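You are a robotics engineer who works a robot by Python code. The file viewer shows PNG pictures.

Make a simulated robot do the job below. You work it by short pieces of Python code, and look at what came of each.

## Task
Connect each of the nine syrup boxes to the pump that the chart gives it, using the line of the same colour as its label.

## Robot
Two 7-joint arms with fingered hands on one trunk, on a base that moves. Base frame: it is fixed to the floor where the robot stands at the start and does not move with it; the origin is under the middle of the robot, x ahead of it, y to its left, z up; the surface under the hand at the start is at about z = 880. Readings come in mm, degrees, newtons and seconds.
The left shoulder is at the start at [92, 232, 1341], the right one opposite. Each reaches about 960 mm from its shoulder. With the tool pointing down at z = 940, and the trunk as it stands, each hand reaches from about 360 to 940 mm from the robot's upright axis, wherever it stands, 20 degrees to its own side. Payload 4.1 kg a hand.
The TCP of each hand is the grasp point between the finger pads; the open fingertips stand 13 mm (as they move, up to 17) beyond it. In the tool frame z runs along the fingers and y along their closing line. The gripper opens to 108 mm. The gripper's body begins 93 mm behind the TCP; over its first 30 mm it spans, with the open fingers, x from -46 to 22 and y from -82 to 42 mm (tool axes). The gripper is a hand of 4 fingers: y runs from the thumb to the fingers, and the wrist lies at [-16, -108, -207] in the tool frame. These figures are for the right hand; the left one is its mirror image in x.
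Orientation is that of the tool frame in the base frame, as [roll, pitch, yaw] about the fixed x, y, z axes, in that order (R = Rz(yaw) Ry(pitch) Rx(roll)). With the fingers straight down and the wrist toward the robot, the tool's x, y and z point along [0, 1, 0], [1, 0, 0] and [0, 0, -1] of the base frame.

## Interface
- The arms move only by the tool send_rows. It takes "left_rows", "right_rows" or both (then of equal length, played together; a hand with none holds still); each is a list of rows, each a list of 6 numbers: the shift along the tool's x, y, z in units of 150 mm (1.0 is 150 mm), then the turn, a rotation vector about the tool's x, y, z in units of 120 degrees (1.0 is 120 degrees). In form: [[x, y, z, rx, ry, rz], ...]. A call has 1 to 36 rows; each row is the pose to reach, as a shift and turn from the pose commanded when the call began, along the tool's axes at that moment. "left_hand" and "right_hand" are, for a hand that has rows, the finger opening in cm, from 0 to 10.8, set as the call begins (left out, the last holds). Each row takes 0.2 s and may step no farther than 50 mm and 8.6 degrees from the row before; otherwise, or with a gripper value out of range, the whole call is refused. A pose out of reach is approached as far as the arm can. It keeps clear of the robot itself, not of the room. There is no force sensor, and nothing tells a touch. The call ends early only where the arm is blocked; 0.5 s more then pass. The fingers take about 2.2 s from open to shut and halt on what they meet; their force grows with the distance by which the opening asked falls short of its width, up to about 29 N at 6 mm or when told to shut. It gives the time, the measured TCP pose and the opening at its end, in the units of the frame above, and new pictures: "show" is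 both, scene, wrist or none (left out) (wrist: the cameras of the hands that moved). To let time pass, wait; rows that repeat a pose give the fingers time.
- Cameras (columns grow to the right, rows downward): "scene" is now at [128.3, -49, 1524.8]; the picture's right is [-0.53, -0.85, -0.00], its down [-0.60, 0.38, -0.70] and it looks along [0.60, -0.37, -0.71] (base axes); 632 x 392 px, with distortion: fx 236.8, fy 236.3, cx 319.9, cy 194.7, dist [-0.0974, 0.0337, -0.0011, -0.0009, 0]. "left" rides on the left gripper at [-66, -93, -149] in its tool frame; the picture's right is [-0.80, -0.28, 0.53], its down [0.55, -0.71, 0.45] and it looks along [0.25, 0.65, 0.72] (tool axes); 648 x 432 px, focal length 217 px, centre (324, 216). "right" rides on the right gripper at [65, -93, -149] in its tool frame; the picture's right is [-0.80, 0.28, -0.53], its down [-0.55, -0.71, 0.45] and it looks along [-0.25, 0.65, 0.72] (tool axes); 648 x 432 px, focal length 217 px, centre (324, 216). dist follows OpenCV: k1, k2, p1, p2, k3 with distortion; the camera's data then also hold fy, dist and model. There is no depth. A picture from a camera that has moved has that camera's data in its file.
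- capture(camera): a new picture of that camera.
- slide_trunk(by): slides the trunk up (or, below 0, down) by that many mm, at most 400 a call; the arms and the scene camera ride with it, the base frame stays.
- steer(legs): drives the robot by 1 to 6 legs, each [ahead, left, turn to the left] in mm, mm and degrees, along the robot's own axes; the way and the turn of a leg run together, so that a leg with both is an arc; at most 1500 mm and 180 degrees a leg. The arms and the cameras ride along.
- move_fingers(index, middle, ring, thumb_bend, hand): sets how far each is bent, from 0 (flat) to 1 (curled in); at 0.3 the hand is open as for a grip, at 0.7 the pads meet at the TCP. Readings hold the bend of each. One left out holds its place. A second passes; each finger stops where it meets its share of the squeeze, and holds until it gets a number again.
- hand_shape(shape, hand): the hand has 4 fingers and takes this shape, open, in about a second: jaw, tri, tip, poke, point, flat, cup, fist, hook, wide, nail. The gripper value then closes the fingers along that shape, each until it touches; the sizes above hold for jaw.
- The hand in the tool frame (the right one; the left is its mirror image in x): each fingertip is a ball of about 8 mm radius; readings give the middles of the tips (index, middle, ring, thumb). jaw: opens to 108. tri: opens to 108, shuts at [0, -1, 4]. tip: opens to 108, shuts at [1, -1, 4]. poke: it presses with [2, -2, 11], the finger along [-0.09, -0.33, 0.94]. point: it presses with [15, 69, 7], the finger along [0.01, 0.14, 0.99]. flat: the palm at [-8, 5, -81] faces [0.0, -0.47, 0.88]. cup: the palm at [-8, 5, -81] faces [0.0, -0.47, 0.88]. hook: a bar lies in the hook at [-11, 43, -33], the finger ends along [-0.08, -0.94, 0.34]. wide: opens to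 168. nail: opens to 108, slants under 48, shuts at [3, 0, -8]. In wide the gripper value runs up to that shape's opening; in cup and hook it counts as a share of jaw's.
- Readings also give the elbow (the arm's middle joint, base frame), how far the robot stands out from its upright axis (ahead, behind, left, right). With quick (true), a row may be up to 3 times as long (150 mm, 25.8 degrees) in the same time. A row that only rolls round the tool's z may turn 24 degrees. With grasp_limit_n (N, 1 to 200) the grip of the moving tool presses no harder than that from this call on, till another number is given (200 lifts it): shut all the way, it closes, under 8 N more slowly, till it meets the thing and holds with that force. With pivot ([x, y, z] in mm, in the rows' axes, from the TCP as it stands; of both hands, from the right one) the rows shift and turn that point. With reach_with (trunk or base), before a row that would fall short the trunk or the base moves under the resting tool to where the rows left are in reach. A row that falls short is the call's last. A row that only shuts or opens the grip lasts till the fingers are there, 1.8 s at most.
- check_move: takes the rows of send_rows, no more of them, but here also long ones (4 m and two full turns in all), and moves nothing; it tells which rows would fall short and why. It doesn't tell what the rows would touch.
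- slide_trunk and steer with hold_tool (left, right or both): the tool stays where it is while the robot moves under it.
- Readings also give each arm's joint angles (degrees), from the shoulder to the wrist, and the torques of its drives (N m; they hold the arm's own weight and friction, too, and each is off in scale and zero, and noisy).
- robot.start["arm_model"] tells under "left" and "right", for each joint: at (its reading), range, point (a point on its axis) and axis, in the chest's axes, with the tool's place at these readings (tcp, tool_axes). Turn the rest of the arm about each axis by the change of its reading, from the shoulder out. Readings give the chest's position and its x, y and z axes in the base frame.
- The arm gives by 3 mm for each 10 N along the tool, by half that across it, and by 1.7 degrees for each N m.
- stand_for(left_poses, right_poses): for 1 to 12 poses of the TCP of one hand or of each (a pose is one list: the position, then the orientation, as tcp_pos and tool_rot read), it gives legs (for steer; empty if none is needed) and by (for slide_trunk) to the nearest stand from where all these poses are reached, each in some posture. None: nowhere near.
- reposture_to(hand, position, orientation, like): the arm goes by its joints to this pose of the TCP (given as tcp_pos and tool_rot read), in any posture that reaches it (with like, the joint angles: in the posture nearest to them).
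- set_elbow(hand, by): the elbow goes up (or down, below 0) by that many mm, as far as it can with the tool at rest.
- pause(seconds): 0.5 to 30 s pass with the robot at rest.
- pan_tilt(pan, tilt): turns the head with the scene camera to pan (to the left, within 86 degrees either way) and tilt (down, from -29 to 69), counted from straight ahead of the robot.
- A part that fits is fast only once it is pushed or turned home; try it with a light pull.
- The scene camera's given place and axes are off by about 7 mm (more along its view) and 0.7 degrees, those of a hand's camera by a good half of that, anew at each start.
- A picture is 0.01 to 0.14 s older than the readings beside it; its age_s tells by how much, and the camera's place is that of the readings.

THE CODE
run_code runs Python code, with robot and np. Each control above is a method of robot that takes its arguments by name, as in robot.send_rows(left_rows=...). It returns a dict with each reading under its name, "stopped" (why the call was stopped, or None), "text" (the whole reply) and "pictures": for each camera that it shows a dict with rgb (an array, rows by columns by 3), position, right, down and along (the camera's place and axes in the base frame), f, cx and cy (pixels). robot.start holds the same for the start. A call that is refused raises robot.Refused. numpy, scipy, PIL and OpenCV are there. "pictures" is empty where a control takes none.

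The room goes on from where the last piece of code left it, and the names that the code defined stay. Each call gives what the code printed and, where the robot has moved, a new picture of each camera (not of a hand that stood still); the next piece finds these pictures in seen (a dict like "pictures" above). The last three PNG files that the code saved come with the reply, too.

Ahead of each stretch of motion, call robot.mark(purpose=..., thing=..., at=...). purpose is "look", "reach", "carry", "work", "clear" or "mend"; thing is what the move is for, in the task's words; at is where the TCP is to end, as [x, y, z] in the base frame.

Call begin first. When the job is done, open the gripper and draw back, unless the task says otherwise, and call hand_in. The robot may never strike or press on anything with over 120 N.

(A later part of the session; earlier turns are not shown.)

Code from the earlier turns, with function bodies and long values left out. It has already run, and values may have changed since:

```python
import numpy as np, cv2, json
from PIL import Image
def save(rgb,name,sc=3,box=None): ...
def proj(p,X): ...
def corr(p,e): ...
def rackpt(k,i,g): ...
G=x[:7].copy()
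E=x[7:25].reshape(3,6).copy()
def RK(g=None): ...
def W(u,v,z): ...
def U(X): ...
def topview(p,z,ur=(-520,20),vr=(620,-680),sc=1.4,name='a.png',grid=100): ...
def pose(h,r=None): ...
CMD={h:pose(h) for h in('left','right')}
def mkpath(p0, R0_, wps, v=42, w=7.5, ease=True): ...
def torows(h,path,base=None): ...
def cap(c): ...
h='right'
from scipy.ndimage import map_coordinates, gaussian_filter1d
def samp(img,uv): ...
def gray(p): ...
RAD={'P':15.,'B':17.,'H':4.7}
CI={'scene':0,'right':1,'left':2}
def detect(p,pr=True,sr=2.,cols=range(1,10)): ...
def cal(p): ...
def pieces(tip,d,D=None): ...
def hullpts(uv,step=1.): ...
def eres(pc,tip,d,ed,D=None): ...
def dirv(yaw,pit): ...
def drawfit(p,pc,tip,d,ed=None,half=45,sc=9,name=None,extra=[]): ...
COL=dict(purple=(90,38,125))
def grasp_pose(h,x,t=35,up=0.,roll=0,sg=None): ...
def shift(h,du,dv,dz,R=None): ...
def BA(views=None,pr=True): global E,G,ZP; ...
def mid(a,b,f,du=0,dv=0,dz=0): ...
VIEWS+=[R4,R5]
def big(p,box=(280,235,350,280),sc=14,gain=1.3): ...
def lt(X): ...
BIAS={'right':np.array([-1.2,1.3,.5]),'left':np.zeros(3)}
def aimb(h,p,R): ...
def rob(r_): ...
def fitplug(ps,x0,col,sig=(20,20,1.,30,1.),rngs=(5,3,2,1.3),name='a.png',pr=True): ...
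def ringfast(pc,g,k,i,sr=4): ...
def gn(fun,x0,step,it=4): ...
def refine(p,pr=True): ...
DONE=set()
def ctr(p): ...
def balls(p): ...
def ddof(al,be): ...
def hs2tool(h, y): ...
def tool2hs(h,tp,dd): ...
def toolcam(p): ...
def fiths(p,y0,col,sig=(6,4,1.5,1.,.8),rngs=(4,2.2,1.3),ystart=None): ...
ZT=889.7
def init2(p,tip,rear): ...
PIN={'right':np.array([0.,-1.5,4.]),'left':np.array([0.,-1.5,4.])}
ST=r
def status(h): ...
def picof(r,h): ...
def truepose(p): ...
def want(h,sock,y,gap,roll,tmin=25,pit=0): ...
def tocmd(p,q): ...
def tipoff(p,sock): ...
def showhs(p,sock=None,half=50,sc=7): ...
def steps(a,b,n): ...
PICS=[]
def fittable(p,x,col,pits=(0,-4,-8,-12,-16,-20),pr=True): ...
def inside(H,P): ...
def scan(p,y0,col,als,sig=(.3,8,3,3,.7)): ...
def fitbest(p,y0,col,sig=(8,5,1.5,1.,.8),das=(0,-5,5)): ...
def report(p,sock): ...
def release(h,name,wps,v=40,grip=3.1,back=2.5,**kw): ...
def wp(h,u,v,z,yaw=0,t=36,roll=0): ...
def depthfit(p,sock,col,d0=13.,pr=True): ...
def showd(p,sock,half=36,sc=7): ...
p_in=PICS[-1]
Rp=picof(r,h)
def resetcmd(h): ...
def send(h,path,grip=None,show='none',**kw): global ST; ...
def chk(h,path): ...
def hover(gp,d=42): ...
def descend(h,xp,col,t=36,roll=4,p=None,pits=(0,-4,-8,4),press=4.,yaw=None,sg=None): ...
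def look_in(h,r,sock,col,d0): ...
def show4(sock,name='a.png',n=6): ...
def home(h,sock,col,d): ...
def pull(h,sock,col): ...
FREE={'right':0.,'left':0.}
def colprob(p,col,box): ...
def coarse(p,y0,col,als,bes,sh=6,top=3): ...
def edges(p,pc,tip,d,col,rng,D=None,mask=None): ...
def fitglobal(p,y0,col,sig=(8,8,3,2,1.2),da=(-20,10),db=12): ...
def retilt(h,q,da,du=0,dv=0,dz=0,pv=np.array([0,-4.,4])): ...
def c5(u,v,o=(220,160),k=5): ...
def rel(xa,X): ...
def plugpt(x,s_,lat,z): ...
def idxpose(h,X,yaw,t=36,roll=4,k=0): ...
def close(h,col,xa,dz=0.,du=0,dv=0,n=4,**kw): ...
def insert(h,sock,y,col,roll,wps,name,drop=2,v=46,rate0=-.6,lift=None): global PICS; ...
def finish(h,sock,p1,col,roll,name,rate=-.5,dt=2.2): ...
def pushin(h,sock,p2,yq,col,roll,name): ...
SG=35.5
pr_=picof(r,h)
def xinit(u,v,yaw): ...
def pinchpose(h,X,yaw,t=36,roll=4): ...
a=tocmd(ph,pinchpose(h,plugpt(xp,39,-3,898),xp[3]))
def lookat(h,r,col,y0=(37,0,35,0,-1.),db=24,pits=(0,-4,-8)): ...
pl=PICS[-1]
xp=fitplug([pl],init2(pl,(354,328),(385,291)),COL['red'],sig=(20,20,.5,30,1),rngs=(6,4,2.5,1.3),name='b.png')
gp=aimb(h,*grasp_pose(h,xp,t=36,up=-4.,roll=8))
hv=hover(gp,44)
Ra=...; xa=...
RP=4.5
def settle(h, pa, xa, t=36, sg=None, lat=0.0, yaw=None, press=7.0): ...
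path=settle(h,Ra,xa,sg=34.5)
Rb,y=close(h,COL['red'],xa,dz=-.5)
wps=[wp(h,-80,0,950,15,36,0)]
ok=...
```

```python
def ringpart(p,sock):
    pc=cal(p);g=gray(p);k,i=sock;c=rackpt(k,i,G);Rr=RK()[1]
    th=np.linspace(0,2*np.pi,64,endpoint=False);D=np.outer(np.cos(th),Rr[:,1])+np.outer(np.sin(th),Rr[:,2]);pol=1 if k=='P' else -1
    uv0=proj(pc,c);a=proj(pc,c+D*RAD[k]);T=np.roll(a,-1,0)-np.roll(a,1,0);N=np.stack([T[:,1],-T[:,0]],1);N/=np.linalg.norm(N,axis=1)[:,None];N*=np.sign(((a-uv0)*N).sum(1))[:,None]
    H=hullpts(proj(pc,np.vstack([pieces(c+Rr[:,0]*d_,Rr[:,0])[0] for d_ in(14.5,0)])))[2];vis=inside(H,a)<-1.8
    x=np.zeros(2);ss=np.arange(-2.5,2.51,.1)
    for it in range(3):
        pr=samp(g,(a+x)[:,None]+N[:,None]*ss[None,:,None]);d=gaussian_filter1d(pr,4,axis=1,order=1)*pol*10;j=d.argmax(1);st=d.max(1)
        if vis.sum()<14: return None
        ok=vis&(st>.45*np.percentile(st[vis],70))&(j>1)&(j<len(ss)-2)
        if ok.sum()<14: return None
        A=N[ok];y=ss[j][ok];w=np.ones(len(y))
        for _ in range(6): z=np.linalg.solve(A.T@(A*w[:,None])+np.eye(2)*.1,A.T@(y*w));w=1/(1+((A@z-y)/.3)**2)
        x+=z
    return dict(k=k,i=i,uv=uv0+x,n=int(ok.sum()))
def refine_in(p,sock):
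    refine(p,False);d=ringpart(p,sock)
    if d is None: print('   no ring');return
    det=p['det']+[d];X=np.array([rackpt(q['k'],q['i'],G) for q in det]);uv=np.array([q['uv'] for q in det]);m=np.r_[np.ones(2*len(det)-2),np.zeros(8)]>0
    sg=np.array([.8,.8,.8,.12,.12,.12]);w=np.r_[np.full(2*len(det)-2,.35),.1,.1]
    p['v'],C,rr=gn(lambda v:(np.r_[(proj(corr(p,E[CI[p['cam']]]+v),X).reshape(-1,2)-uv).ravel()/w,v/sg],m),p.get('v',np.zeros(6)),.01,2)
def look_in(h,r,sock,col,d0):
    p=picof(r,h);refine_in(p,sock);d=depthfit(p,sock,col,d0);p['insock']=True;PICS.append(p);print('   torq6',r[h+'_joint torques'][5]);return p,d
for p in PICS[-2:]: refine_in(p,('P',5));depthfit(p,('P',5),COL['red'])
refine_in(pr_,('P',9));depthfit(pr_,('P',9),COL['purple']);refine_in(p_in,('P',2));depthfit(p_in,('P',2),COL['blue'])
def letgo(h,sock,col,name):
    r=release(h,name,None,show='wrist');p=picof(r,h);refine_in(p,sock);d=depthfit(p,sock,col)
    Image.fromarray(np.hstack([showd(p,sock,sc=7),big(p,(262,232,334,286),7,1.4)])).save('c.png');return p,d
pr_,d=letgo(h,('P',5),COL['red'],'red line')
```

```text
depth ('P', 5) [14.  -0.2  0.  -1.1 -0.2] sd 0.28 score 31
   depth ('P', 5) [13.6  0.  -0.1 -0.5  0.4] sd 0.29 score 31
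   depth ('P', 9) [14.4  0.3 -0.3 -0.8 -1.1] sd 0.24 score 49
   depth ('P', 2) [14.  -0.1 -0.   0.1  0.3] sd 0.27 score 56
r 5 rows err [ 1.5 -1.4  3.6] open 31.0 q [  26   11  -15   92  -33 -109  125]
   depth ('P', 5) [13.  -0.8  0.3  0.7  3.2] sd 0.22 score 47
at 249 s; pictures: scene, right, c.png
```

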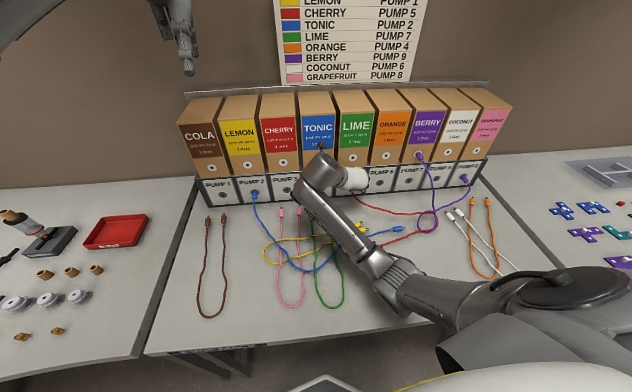

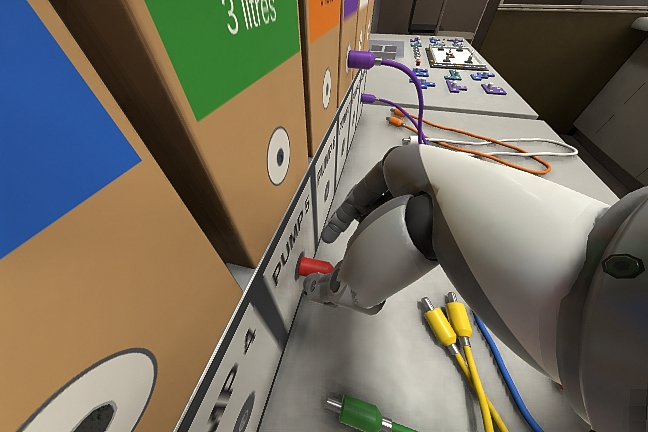

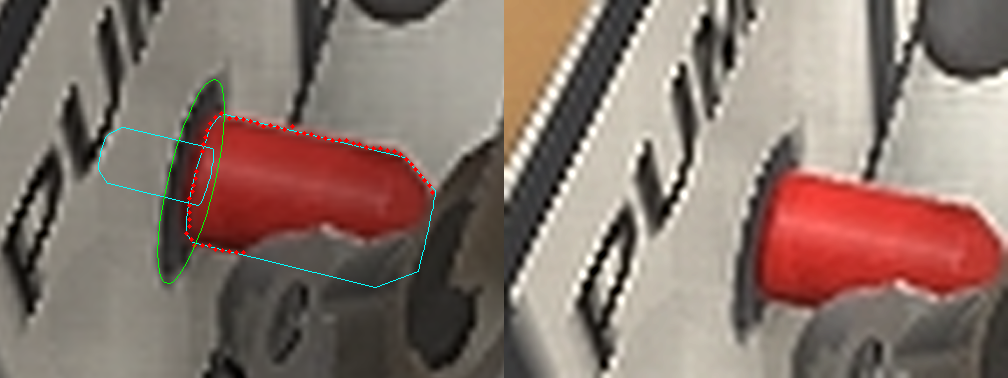

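```python
def depth2(p,sock,col):
    pc=cal(p);c=U(rackpt(*sock,G));out={}
    def tipd(z): d=dirv(z[3],z[4]);return W(*(c+[0,z[1],z[2]]))+d*z[0],d
    for mode in('rim','taper'):
        z=np.array([13.8,0,0,0,0.]);sg=np.array([20,.3,.3,1,1]);z0=z.copy()
        for rng in(2.5,1.5):
            t,d=tipd(z);ed=edges(p,pc,t,d,col,rng);ax=proj(pc,t)-proj(pc,t-d*40);ax/=np.linalg.norm(ax);e,N=ed[0]
            k=(N@ax<.25) if mode=='taper' else (N@ax>-.25);ed=[(e[k],N[k]),(e[:0],N[:0])];n=k.sum();m=np.arange(n+5)<n
            z,C,rr=gn(lambda z:(np.r_[eres(pc,*tipd(z),ed)/.45,(z-z0)/sg],m),z,.02,3)
        out[mode]=(float(round(z[0],1)),float(round(np.sqrt(C[0,0]),2)))
    return out
print('red',depth2(pr_,('P',5),COL['red']))
q=dict(pr_);refine_in(q,('B',7));print('purple b7',depth2(q,('B',7),COL['purple']))
refine_in(Rp,('P',2));print('blue',depth2(Rp,('P',2),COL['blue']),depth2(p_in,('P',2),COL['blue']))
refine_in(pl,('B',7));print('purple b7',depth2(pl,('B',7),COL['purple']))
refine_in(pr_,('P',5))
def side(p,sock,sc=8):
    # resample the plane through the plug's axis that faces the camera
    pc=cal(p);c=rackpt(*sock,G);n=RK()[1][:,0];v=c-pc['position'];w=np.cross(n,v);w/=np.linalg.norm(w)
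    a,b=np.meshgrid(np.arange(-8,42,1/sc),np.arange(-18,18,1/sc));uv=proj(pc,(c-a[...,None]*n+b[...,None]*w).reshape(-1,3)).reshape(*a.shape,2).astype(np.float32)
    im=cv2.convertScaleAbs(cv2.remap(p['rgb'],uv[...,0],uv[...,1],cv2.INTER_CUBIC),alpha=1.3)
    for s_ in(0,26.3,31.4): cv2.line(im,(int((8+s_)*sc),0),(int((8+s_)*sc),im.shape[0]),(0,255,0),1)
    return im
Image.fromarray(np.hstack([side(pr_,('P',5)),side(Rp,('P',2)),side(pl,('B',7))])).save('a.png')
```

```text
red {'rim': (12.5, 0.18), 'taper': (13.6, 0.35)}
purple b7 {'rim': (14.0, 0.18), 'taper': (13.9, 0.31)}
blue {'rim': (13.5, 0.26), 'taper': (14.2, 0.34)} {'rim': (13.9, 0.18), 'taper': (14.0, 0.31)}
purple b7 {'rim': (14.1, 0.19), 'taper': (14.4, 0.31)}
at 249 s; pictures: a.png
```

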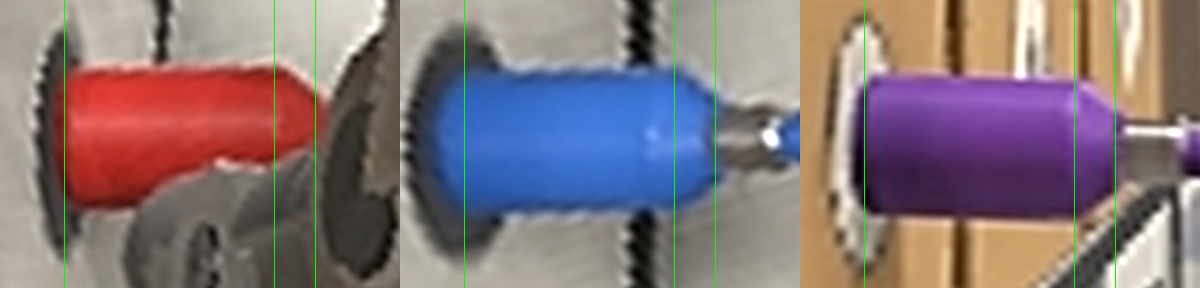

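```python
xy1=fitplug([pr_],init2(pr_,(425,298),(450,345)),COL['yellow'],sig=(20,20,.5,30,1),rngs=(4,2.5,1.3),name=None)
xy2=fitplug([pr_],init2(pr_,(450,293),(471,344)),COL['yellow'],sig=(20,20,.5,30,1),rngs=(4,2.5,1.3),name=None)
topview(cal(pr_),ZT,ur=(-260,-60),vr=(130,-110),sc=3.5,name='b.png',grid=50)
def send2(paths,grips={},show='none'):
    global ST
    n=max(len(p) for p in paths.values());a={}
    for k,p in paths.items():
        p=p+[p[-1]]*(n-len(p));a[k+'_rows']=torows(k,p)
        if k in grips:a[k+'_hand']=grips[k]
    r=robot.send_rows(**a,show=show);ST=r
    for k,p in paths.items():
        CMD[k]=p[-1];t,R=pose(k);print(k[0],n,'rows err',(t-p[-1][0])@RK()[1],'open',r[k+'_opening'],'q',np.round(r[k+'_joint angles']).astype(int))
    if r['stopped'] or 'out of reach' in r['text']:
        print('SHORT',r['stopped'],[l for l in r['text'].split('\n') if 'reach' in l or 'block' in l]);r['stopped']=r['stopped'] or 'short'
        for k,p in paths.items():
            if np.linalg.norm(pose(k)[0]-p[-1][0])>8: resetcmd(k)
    return r
def chk2(paths):
    n=max(len(p) for p in paths.values())
    t=robot.check_move(**{k+'_rows':torows(k,p+[p[-1]]*(n-len(p))) for k,p in paths.items()})['text'];t=' | '.join(l for l in t.split('\n') if 'fingertips' not in l);print(n,t[:800]);return t.startswith('every row is in reach')
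BIAS['left']=np.zeros(3);resetcmd('left')
gp=grasp_pose('left',xy2,t=36,up=-4.,roll=RP);hv=hover(gp,65)
pL=mkpath(*CMD['left'],[wp('left',-215,300,1270,-80,15),wp('left',-215,150,1060,-88,33),hv],v=40)
pR=mkpath(*CMD['right'],[wp('right',-110,-10,1020,12,38),wp('right',-290,-150,1070,40,38),wp('right',-330,-330,1060,50,36)],v=46)
chk2(dict(left=pL,right=pR))
```

```text
plug [-132.5  -21.7  889.8  -60.8    0.4] med 0.15 n 76
plug [-158.6  -35.6  889.5  -75.7   -0.4] med 0.37 n 72
17 right hand would fall short: row 7, 8, 9, 10, 11, 12, 13, 14, 15, 16, 17 (row 7: joint 4 at its end (1 is at the shoulder); short by 44.0 mm and 5.0 degrees; another posture of the arm reaches the last pose; with reach_with the robot looks for a place from which the rows are in reach)
at 251 s; pictures: scene, b.png
```

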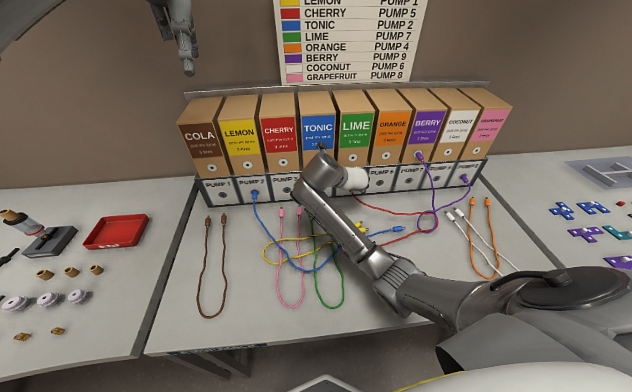

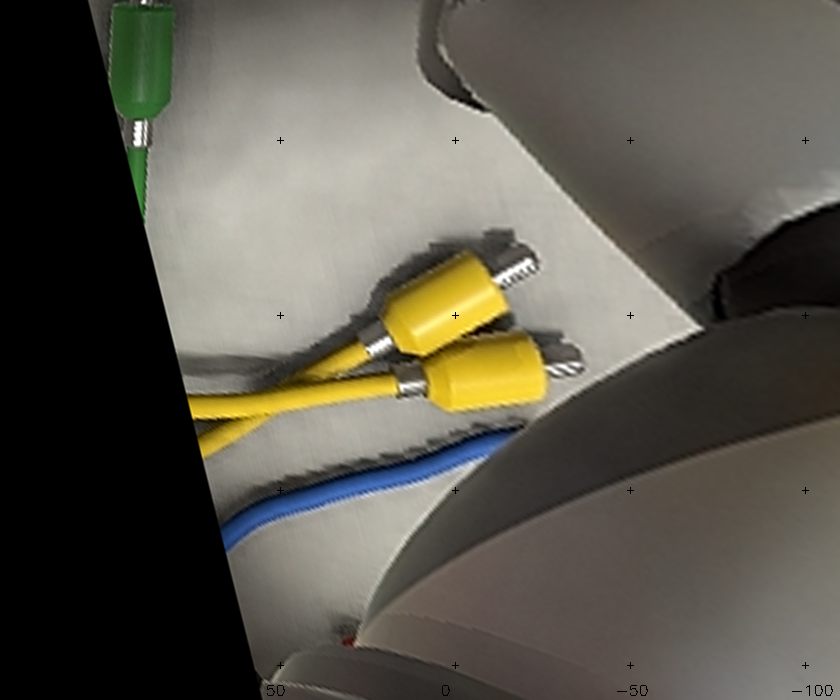

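```python
pR=mkpath(*CMD['right'],[wp('right',-95,-15,1020,8,38),wp('right',-150,-110,1110,12,42),wp('right',-170,-220,1150,15,45)],v=40)
xy2=xinit(-161.5,-36,-82)
gp=grasp_pose('left',xy2,t=36,up=-4.,roll=RP,sg=15);hv=(gp[0]+[0,0,52],gp[1])
pL=mkpath(*CMD['left'],[wp('left',-215,300,1270,-80,15),wp('left',-200,120,1050,-84,33),hv],v=42)
if chk2(dict(left=pL,right=pR)):
    robot.mark(purpose='reach',thing='yellow line',at=list(map(float,gp[0])))
    r=send2(dict(left=pL,right=pR),dict(left=2.7),show='wrist');h='left';ph=picof(r,h);prr=picof(r,'right')
    detect(ph,False,2.5);refine(prr);print([(d['k'],d['i'],d['off']) for d in ph['det']]);print(r['left_fingertips'])
    save(ph['rgb'],'a.png',5,(200,170,420,350))
```

```text
17 every row is in reach
l 17 rows err [-2.3  0.5  2. ] open 26.7 q [ 57  -1 -80  84  16 -58 112]
r 17 rows err [-1.  -1.5  4. ] open 31.0 q [  16   16   27  143  -14 -110   72]
sockets P6 P7 P8 B5 B6 B8 B9 v [0.35, 0.66, 0.33, -0.06, 0.08, -0.01]
[('P', 3, array([-0. ,  2.5, -0.5])), ('P', 4, array([ 0. ,  2.3, -0.2])), ('P', 5, array([-0. ,  2. , -0.2])), ('P', 6, array([ 0. ,  2.1, -0. ])), ('P', 7, array([0. , 2.3, 0.2])), ('P', 8, array([-0. ,  3.9,  0.4])), ('P', 9, array([-0. ,  4.2,  0.6])), ('B', 4, array([-0. ,  1.8,  0. ])), ('B', 5, array([-0. ,  1.7,  0.1])), ('B', 6, array([-0. ,  1.9,  0.1])), ('B', 7, array([-0. ,  2.3,  0.1])), ('B', 8, array([0. , 3.2, 0.1]))]
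[[0.2, 21.2, 4.5], [8.4, -3.8, -49.8], [26.8, -7.8, -60.5], [1.1, -22.1, 3.0]]
at 258 s; pictures: scene, right, left, a.png
```

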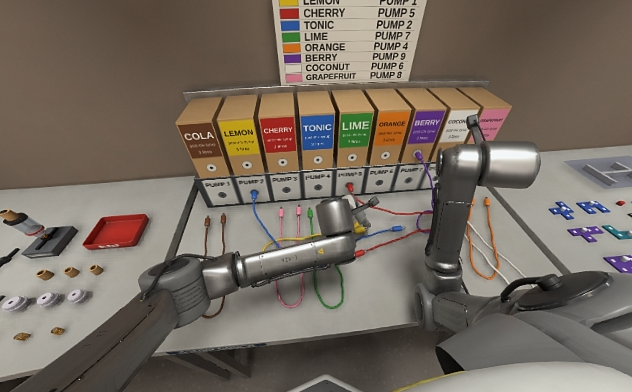

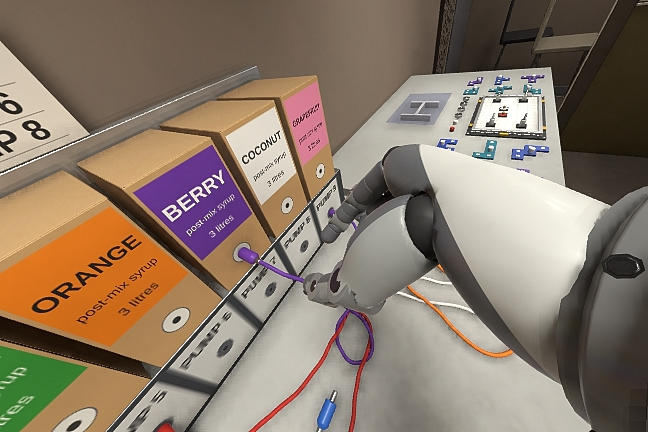

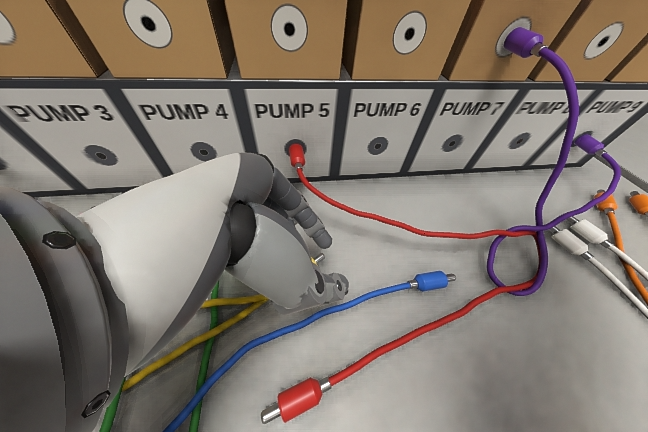

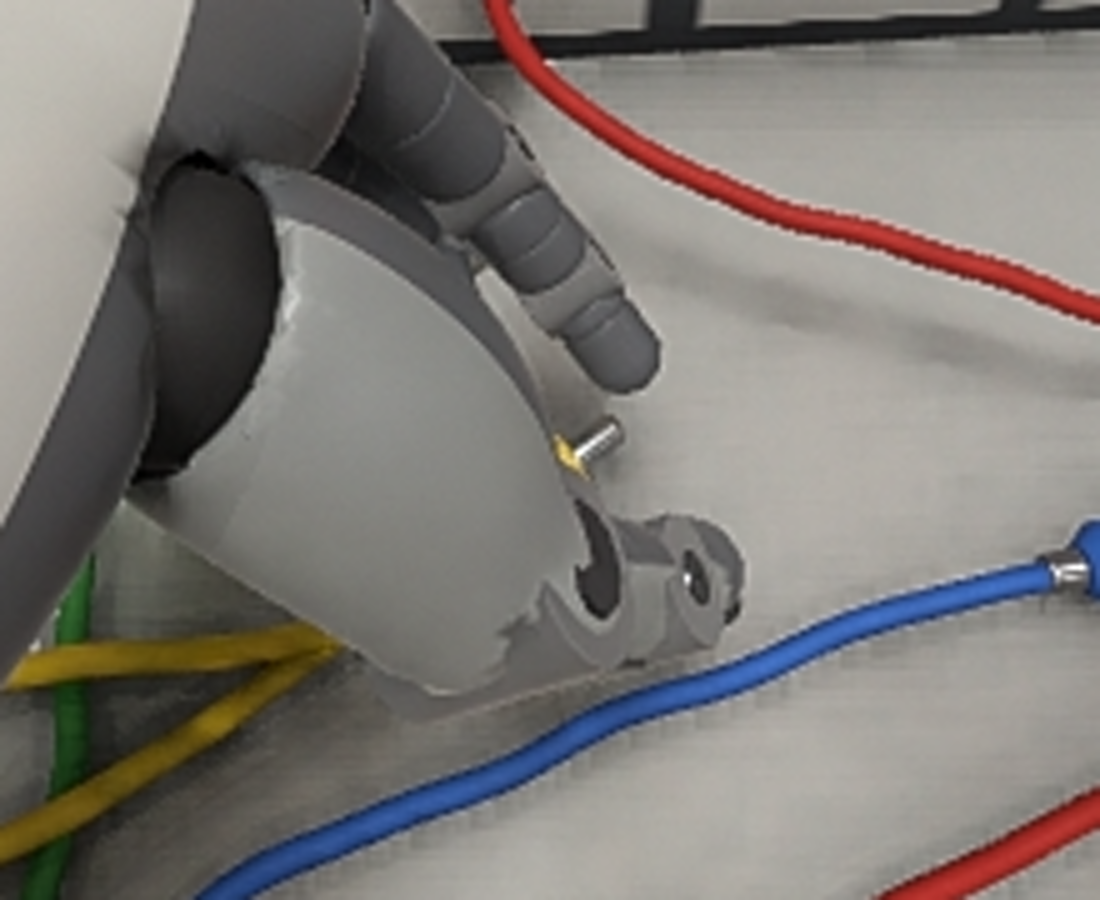

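```python
print(PIN,SG,RP,FREE)
ps=cap('scene');pl=cap('left')
save(pl,'b.png') if False else None
Image.fromarray(cv2.resize(pl['rgb'],None,fx=2,fy=2,interpolation=cv2.INTER_CUBIC)).save('b.png')
Image.fromarray(cv2.resize(ps['rgb'],None,fx=2,fy=2,interpolation=cv2.INTER_CUBIC)).save('c.png')
topview(cal(ps),ZT,name='a.png',sc=1.1);
```

```text
{'right': array([ 0. , -1.5,  4. ]), 'left': array([ 0. , -1.5,  4. ])} 35.5 4.5 {'right': np.float64(-0.7477082749673604), 'left': 0.0}
at 258 s; pictures: b.png, c.png, a.png
```

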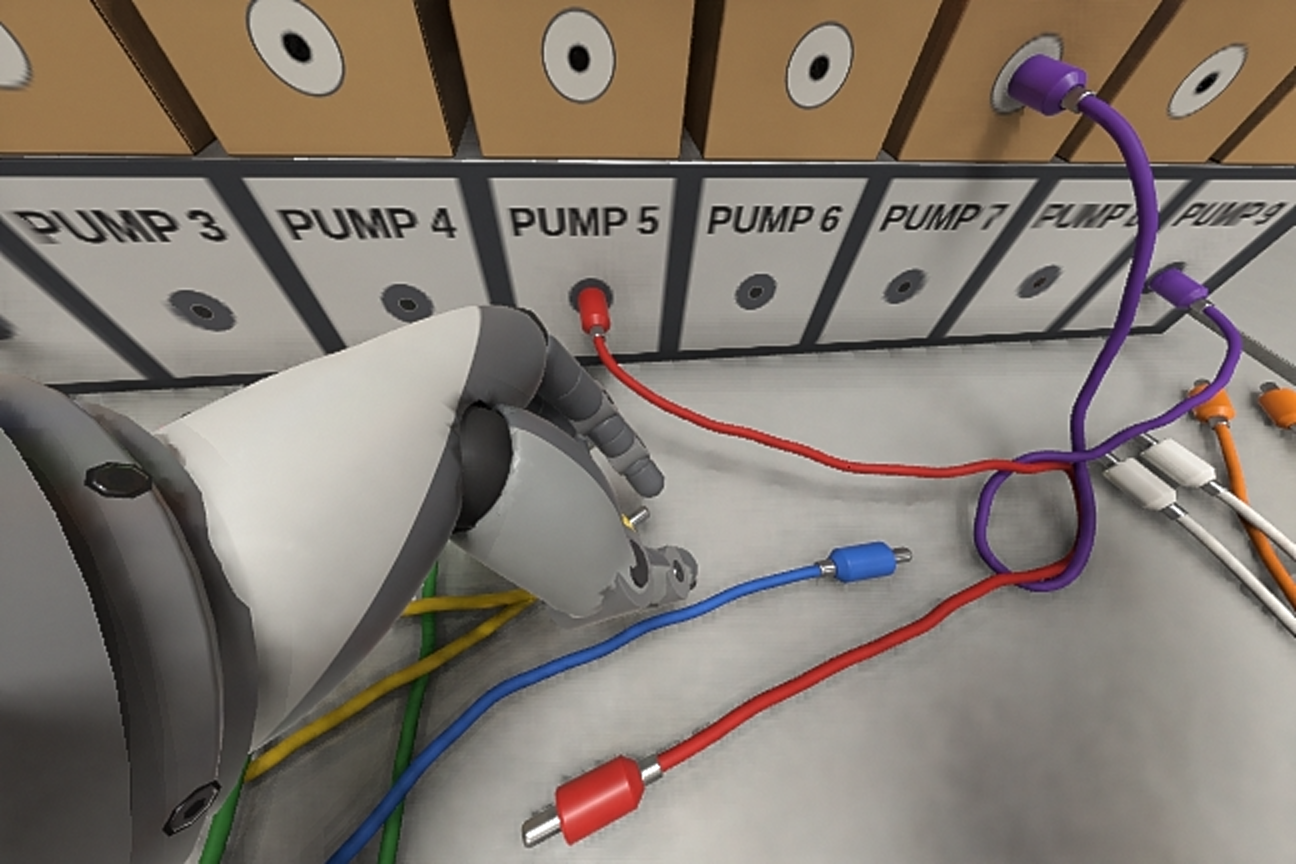

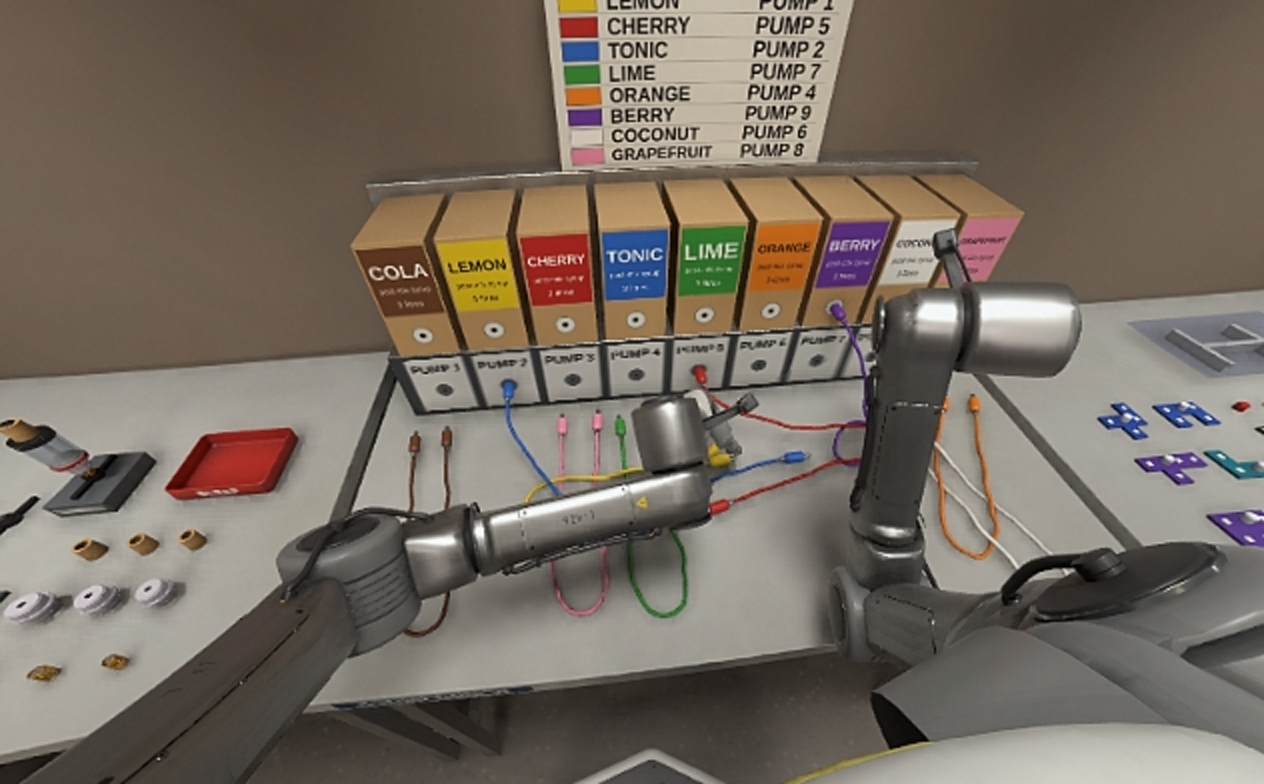

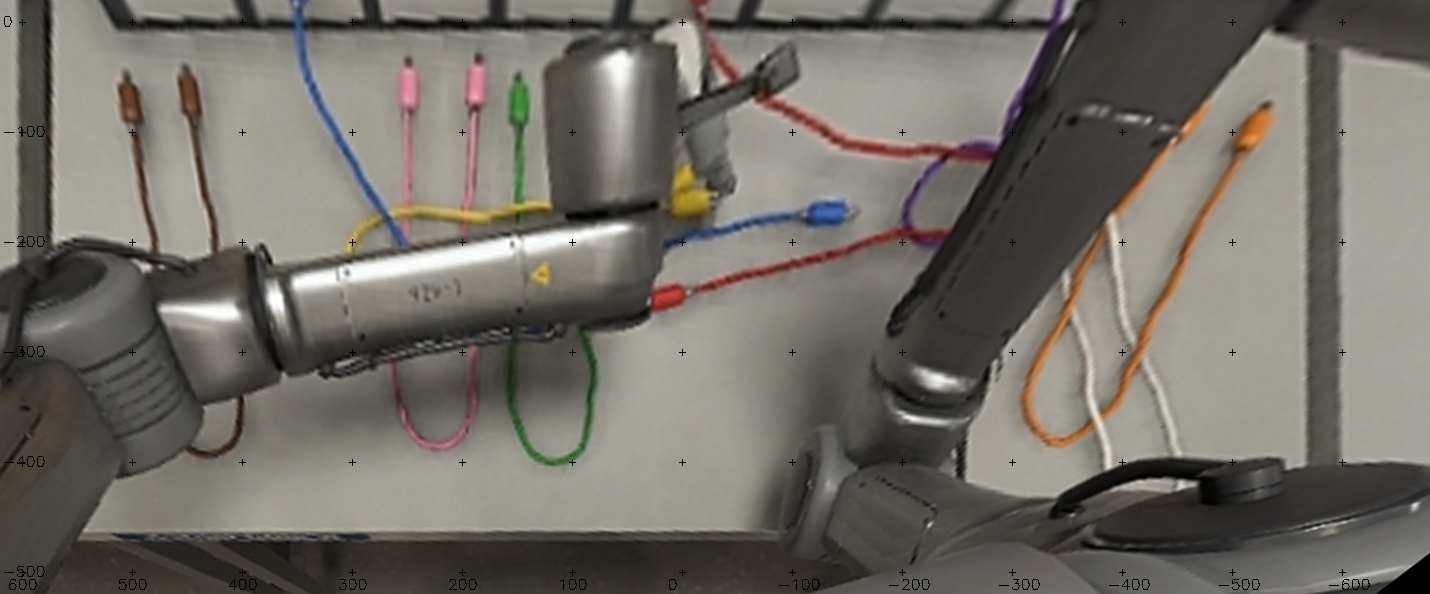

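```python
print([(p['cam'],len(p['det'])) for p in VIEWS])
pl['cmd']=CMD['left'];pl.pop('v',None)
d=detect(pl,sr=3.)
pl['det']=[q for q in d if (q['k'],q['i']) not in DONE and q['rms']<.35]
print([(q['k'],q['i']) for q in pl['det']])
```

```text
[('scene', 18), ('scene', 18), ('right', 4), ('right', 9), ('left', 10), ('right', 4), ('right', 4), ('right', 4), ('right', 4), ('right', 6), ('right', 7), ('right', 7)]
P 3 [ 0.   2.5 -0.5] 39 14.19 0.2
P 4 [-0.   2.3 -0.2] 38 13.99 0.2
P 5 [-0.   2.  -0.2] 36 14.22 0.15
P 6 [-0.   2.1 -0. ] 48 14.01 0.15
P 7 [-0.   2.4  0.2] 41 14.02 0.19
P 8 [0.  3.8 0.4] 44 13.93 0.17
P 9 [0.  4.1 0.6] 31 14.01 0.23
B 4 [0.  1.8 0. ] 39 14.97 0.08
B 5 [0.  1.7 0.1] 48 14.9 0.09
B 6 [-0.   1.9  0.1] 48 14.83 0.1
B 7 [0.  2.3 0.1] 31 14.79 0.15
B 8 [-0.   3.2  0.1] 44 14.77 0.11
[('P', 3), ('P', 4), ('P', 6), ('P', 7), ('P', 8), ('B', 4), ('B', 5), ('B', 6), ('B', 8)]
at 258 s; pictures: none, as the robot has not moved
```

```python
G0=G.copy();E0=E.copy()
VIEWS.append(pl);BA()
print([np.round(p['v'],2).tolist() for p in VIEWS if p['cam']=='left'])
refine(pl)
detect(pl,sr=1.5);pl['det']=[q for q in pl['det'] if (q['k'],q['i']) not in DONE]
print(xy1,xy2)
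im=topview(cal(pl),ZT,ur=(-300,0),vr=(160,-240),sc=3,name='a.png',grid=50)
```

```text
G [681.36, -359.94, -15.29, 111.9, 941.07, 1060.75, 0.64] sd [0.67, 0.55, 0.09, 0.17, 1.13, 1.05, 0.17] ZP 890.1
E [[-2.68, 8.54, 8.79, 0.39, -0.23, -0.06], [0.53, 3.29, 5.31, -0.43, -0.31, -0.19], [-1.17, -0.25, 1.9, -0.21, -0.18, 0.03]]
sdE [0.55, 0.59, 0.96, 0.05, 0.08, 0.09, 0.64, 0.74, 1.02, 0.11, 0.09, 0.1] rms 0.5811330826072725
V rms [0.38, 0.32, 0.16, 0.04, 0.07, 0.04]
[[-0.23, 0.02, 0.05, -0.03, -0.08, -0.05], [0.34, 0.02, 0.01, 0.01, 0.08, 0.05]]
sockets P3 P4 P6 P7 P8 B4 B5 B6 B8 v [0.37, 0.06, 0.03, 0.02, 0.07, 0.05]
P 3 [ 0.   0.1 -0.1] 40 14.13 0.21
P 4 [-0.   0.3  0. ] 39 13.94 0.21
P 5 [ 0.   0.2 -0.1] 36 14.2 0.14
P 6 [-0.   0.1 -0.1] 48 14.02 0.14
P 7 [-0.  -0.  -0.1] 41 14.07 0.18
P 8 [-0.   0.6 -0.1] 44 14.0 0.17
P 9 [-0.  -0.2 -0. ] 30 14.07 0.22
B 4 [-0.  -0.1 -0. ] 39 14.93 0.08
B 5 [-0.  -0.   0.1] 48 14.9 0.09
B 6 [-0.  -0.   0.1] 48 14.86 0.1
B 7 [ 0.  -0.   0.1] 31 14.82 0.15
B 8 [0.  0.  0.1] 44 14.83 0.1
[-132.5  -21.7  889.8  -60.8    0.4] [-161.5  -36.   889.7  -82.     0. ]
at 258 s; pictures: a.png
```

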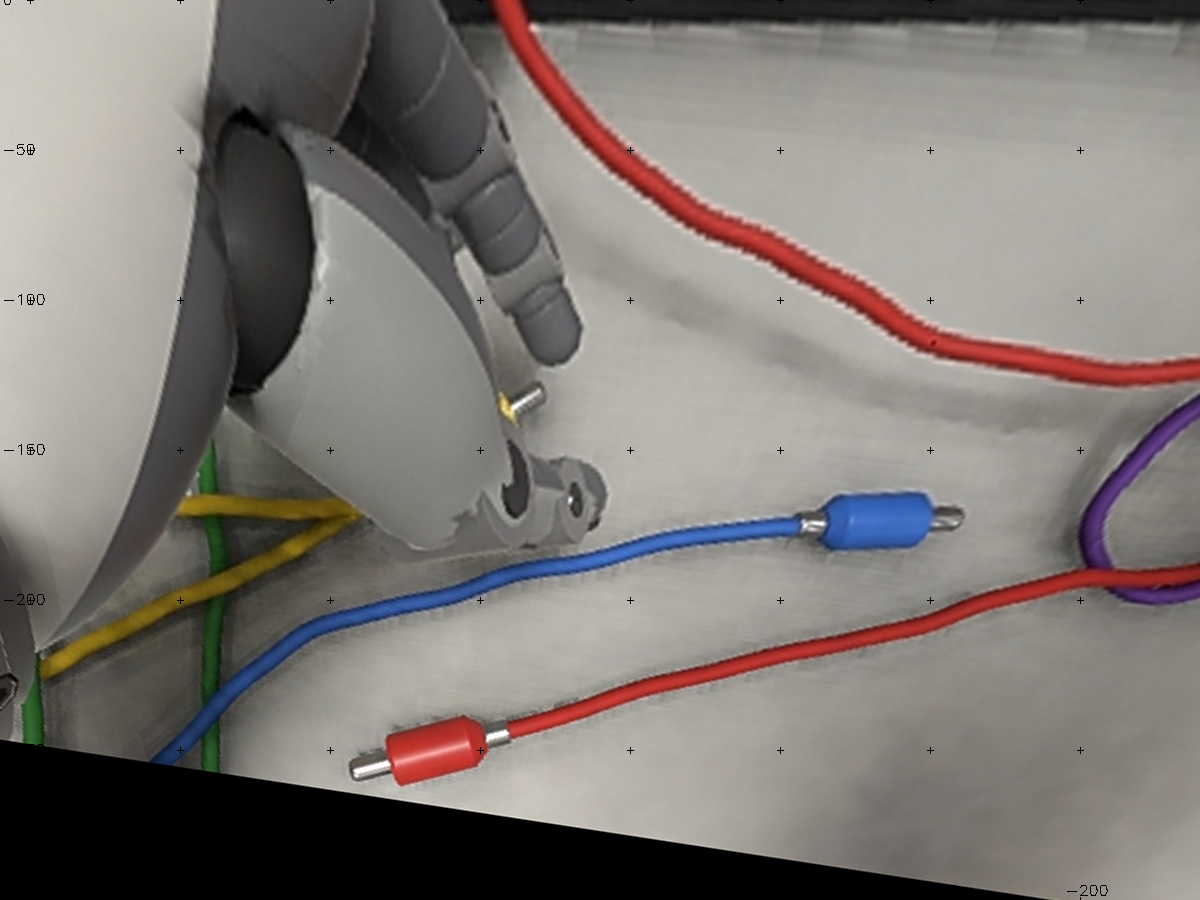

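```python
h='left';BIAS['left']=np.array([-2.3,.5,2.]);FREE['left']=-2.3
print(depthfit(pl,('P',5),'red'),depthfit(pl,('P',9),'purple'),depthfit(pl,('B',7),'purple'))
xu=xy2+[1.,0,0,0,0]
q=tocmd(pl,pinchpose(h,plugpt(xu,-5,-7.5,895.5),-82,36,8))
a=(q[0]+[0,0,14],q[1])
path=mkpath(*CMD[h],[a,q],v=16)
if chk(h,path):
    robot.mark(purpose='reach',thing='yellow line',at=list(map(float,tocmd(pl,pinchpose(h,plugpt(xu,35.5,0,890),-82,36,RP))[0])))
    r=send(h,path,show='wrist');status(h)
    pa=picof(r,h);refine(pa)
    x2=fittable(pa,xu,'yellow',pits=(0,-4));x1=fittable(pa,xy1,'yellow',pits=(0,-4));print(x2,x1)
    Image.fromarray(drawfit(pa,cal(pa),W(*x2[:3]),dirv(*x2[3:]),half=70,sc=7,extra=balls(pa))).save('a.png')
```

```text
Traceback (most recent call last):
  File "code83", line 3, in <module>
    print(depthfit(pl,('P',5),'red'),depthfit(pl,('P',9),'purple'),depthfit(pl,('B',7),'purple'))
          ~~~~~~~~^^^^^^^^^^^^^^^^^^
  File "code52", line 8, in depthfit
    ed=edges(p,pc,*tipd(z),col,rng);ed[1]=(ed[1][0][:0],ed[1][1][:0]);n=len(ed[0][0]);m=np.arange(n+5)<n;sc=max(.45,.3*rng)
  File "code59", line 29, in edges
    out=_edges2(p,pc,tip,d,col,rng,D)
  File "code43", line 17, in edges
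    u=chroma(np.array(col,float))-GRAY;a=lambda c:((chroma(c)-GRAY)@u)/(u@u)
             ~~~~~~~~^^^^^^^^^^^
ValueError: could not convert string to float: 'red'
at 258 s; pictures: none, as the robot has not moved
```

```python
col=COL['yellow']
for s_,c_ in((('P',5),'red'),(('P',9),'purple'),(('B',7),'purple')): depthfit(pl,s_,COL[c_])
xu=xy2+[1.,0,0,0,0]
q=tocmd(pl,pinchpose(h,plugpt(xu,-5,-7.5,895.5),-82,36,8))
a=(q[0]+[0,0,14],q[1])
path=mkpath(*CMD[h],[a,q],v=16)
if chk(h,path):
    robot.mark(purpose='reach',thing='yellow line',at=list(map(float,tocmd(pl,pinchpose(h,plugpt(xu,35.5,0,890),-82,36,RP))[0])))
    r=send(h,path,show='wrist');status(h)
    pa=picof(r,h);refine(pa)
    x2=fittable(pa,xu,col,pits=(0,-4));x1=fittable(pa,xy1,col,pits=(0,-4));print(x2,x1)
    Image.fromarray(drawfit(pa,cal(pa),W(*x2[:3]),dirv(*x2[3:]),half=70,sc=7,extra=balls(pa))).save('a.png')
```

```text
depth ('P', 5) [13.3 -0.2  0.1  1.5  0.9] sd 1.03 score 53
   depth ('P', 9) [14.1  0.1 -0.3  0.2  0.3] sd 0.51 score 39
   depth ('B', 7) [13.7 -0.   0.1 -1.1  0.9] sd 0.72 score 56
6 every row is in reach
l 6 rows err [0.5 0.3 1.5] open 26.7 q [ 63  -4 -90  75  20 -49 123]
pinch [-164.4  -41.7  895. ] [[0.2, 21.2, 4.5], [8.4, -3.8, -49.8], [26.8, -7.8, -60.5], [1.1, -22.1, 3.0]] [25.86, -1.14, 8.4, 5.81, -1.77, 0.27, -0.28] t 259.5
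sockets P3 P4 P6 P7 P8 v [-1.22, -0.06, 0.4, -0.0, -0.05, -0.09]
[(0, 22), (-4, 22)]
[(0, 13), (-4, 13)]
[-162.4  -35.9  888.7  -81.3   -4. ] [-129.4  -21.5  888.7  -56.6   -4. ]
at 260 s; pictures: scene, left, a.png
```

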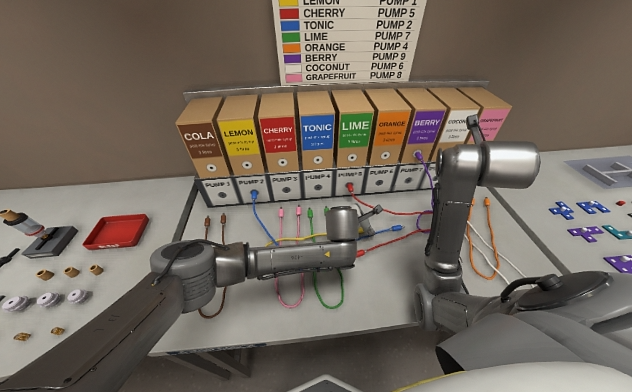

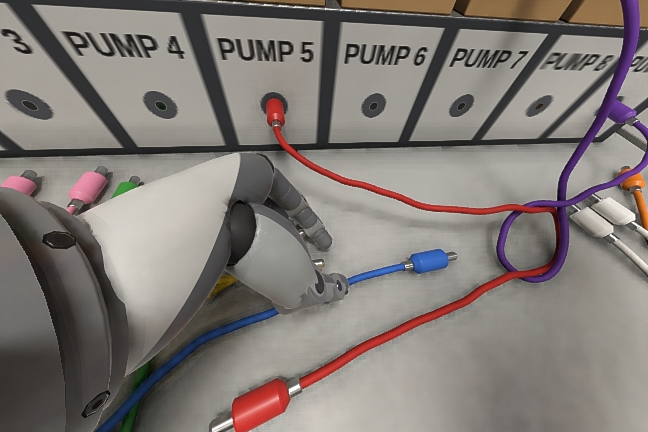

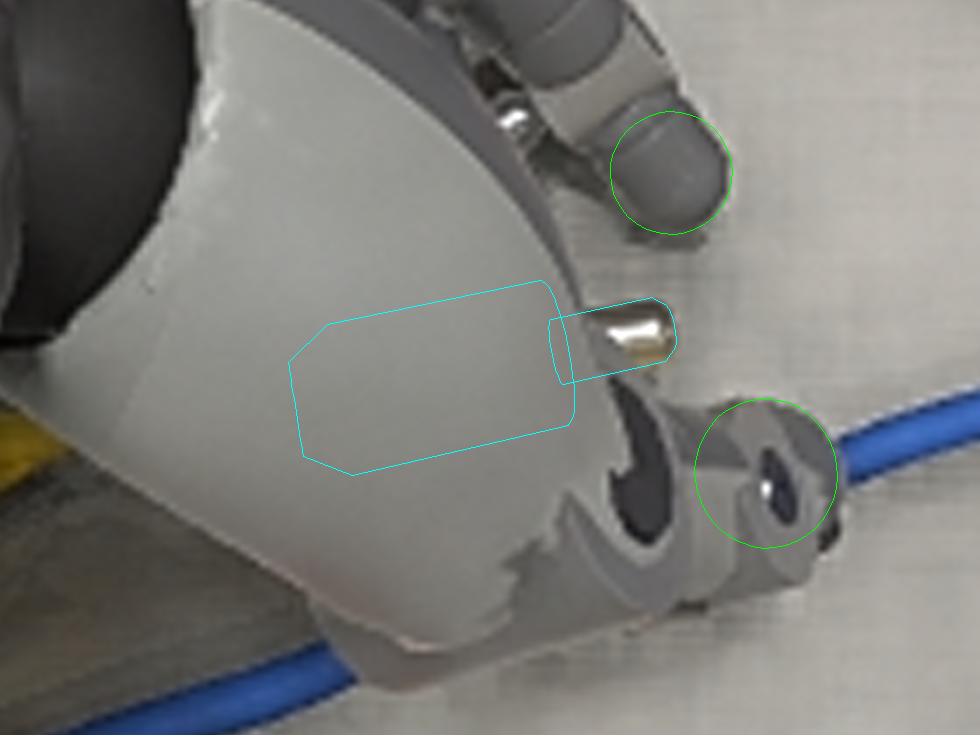

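```python
xu=np.array([-162.4,-35.9,889.7,-81.5,0])
f=lambda s_,lat,z,roll:tocmd(pa,pinchpose(h,plugpt(xu,s_,lat,z),-82,36,roll))
print(U(truepose(pa)[0]+truepose(pa)[1]@PIN[h]))
path=mkpath(*CMD[h],[f(7,-2,894.5,8),f(15,4.5,894.3,7),f(26,5,894,6),f(35,4.5,893,RP)],v=9)
if chk(h,path):
    r=send(h,path,show='wrist');status(h)
    pa,xa=lookat(h,r,col,y0=(36,0,35,-4,-3))
```

```text
[-163.9  -40.5  894.6]
7 every row is in reach
l 7 rows err [ 0.2 -0.6  2.7] open 23.6 q [ 63   2 -94  81  15 -49 128]
pinch [-163.9   -2.7  894.6] [[-0.5, 23.4, 5.7], [8.4, -3.8, -49.8], [26.8, -7.8, -60.5], [1.1, -22.1, 3.0]] [25.91, -0.98, 8.48, 5.11, -1.55, 0.24, -0.25] t 261.4
[(0, 21), (-4, 21), (-8, 20)]
plug [-167.   -30.7  888.7  -86.    -4. ] in hand [40.4 -3.8 28.2 -6.6 -4.3]
at 261 s; pictures: scene, left, a.png
```

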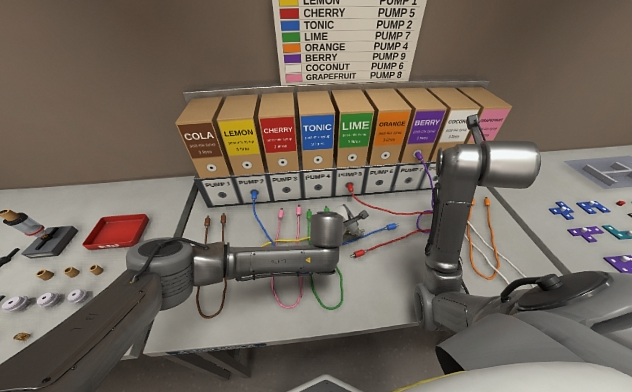

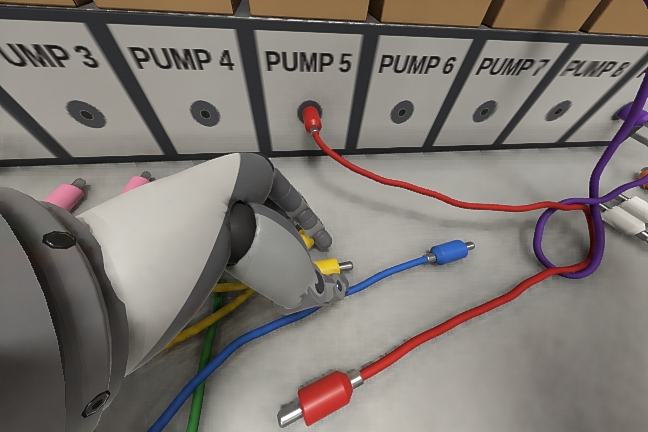

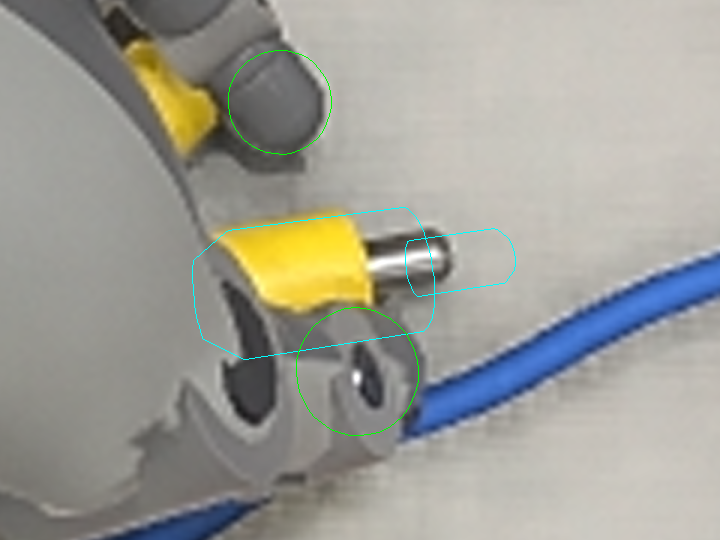

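```python
pa,xa=lookat(h,r,col,y0=(36,0,19,-4,-4))
ps=cap('scene')
Image.fromarray(np.hstack([big(pa,(200,190,380,330),5,1.),big(ps,(290,190,380,260),10,1.)])).save('b.png')
```

```text
[(0, 55), (-4, 61), (-8, 53)]
plug [-165.8  -21.5  888.7  -82.7   -4. ] in hand [40.1 -0.5 19.3 -5.8 -4.9]
at 261 s; pictures: a.png, b.png
```

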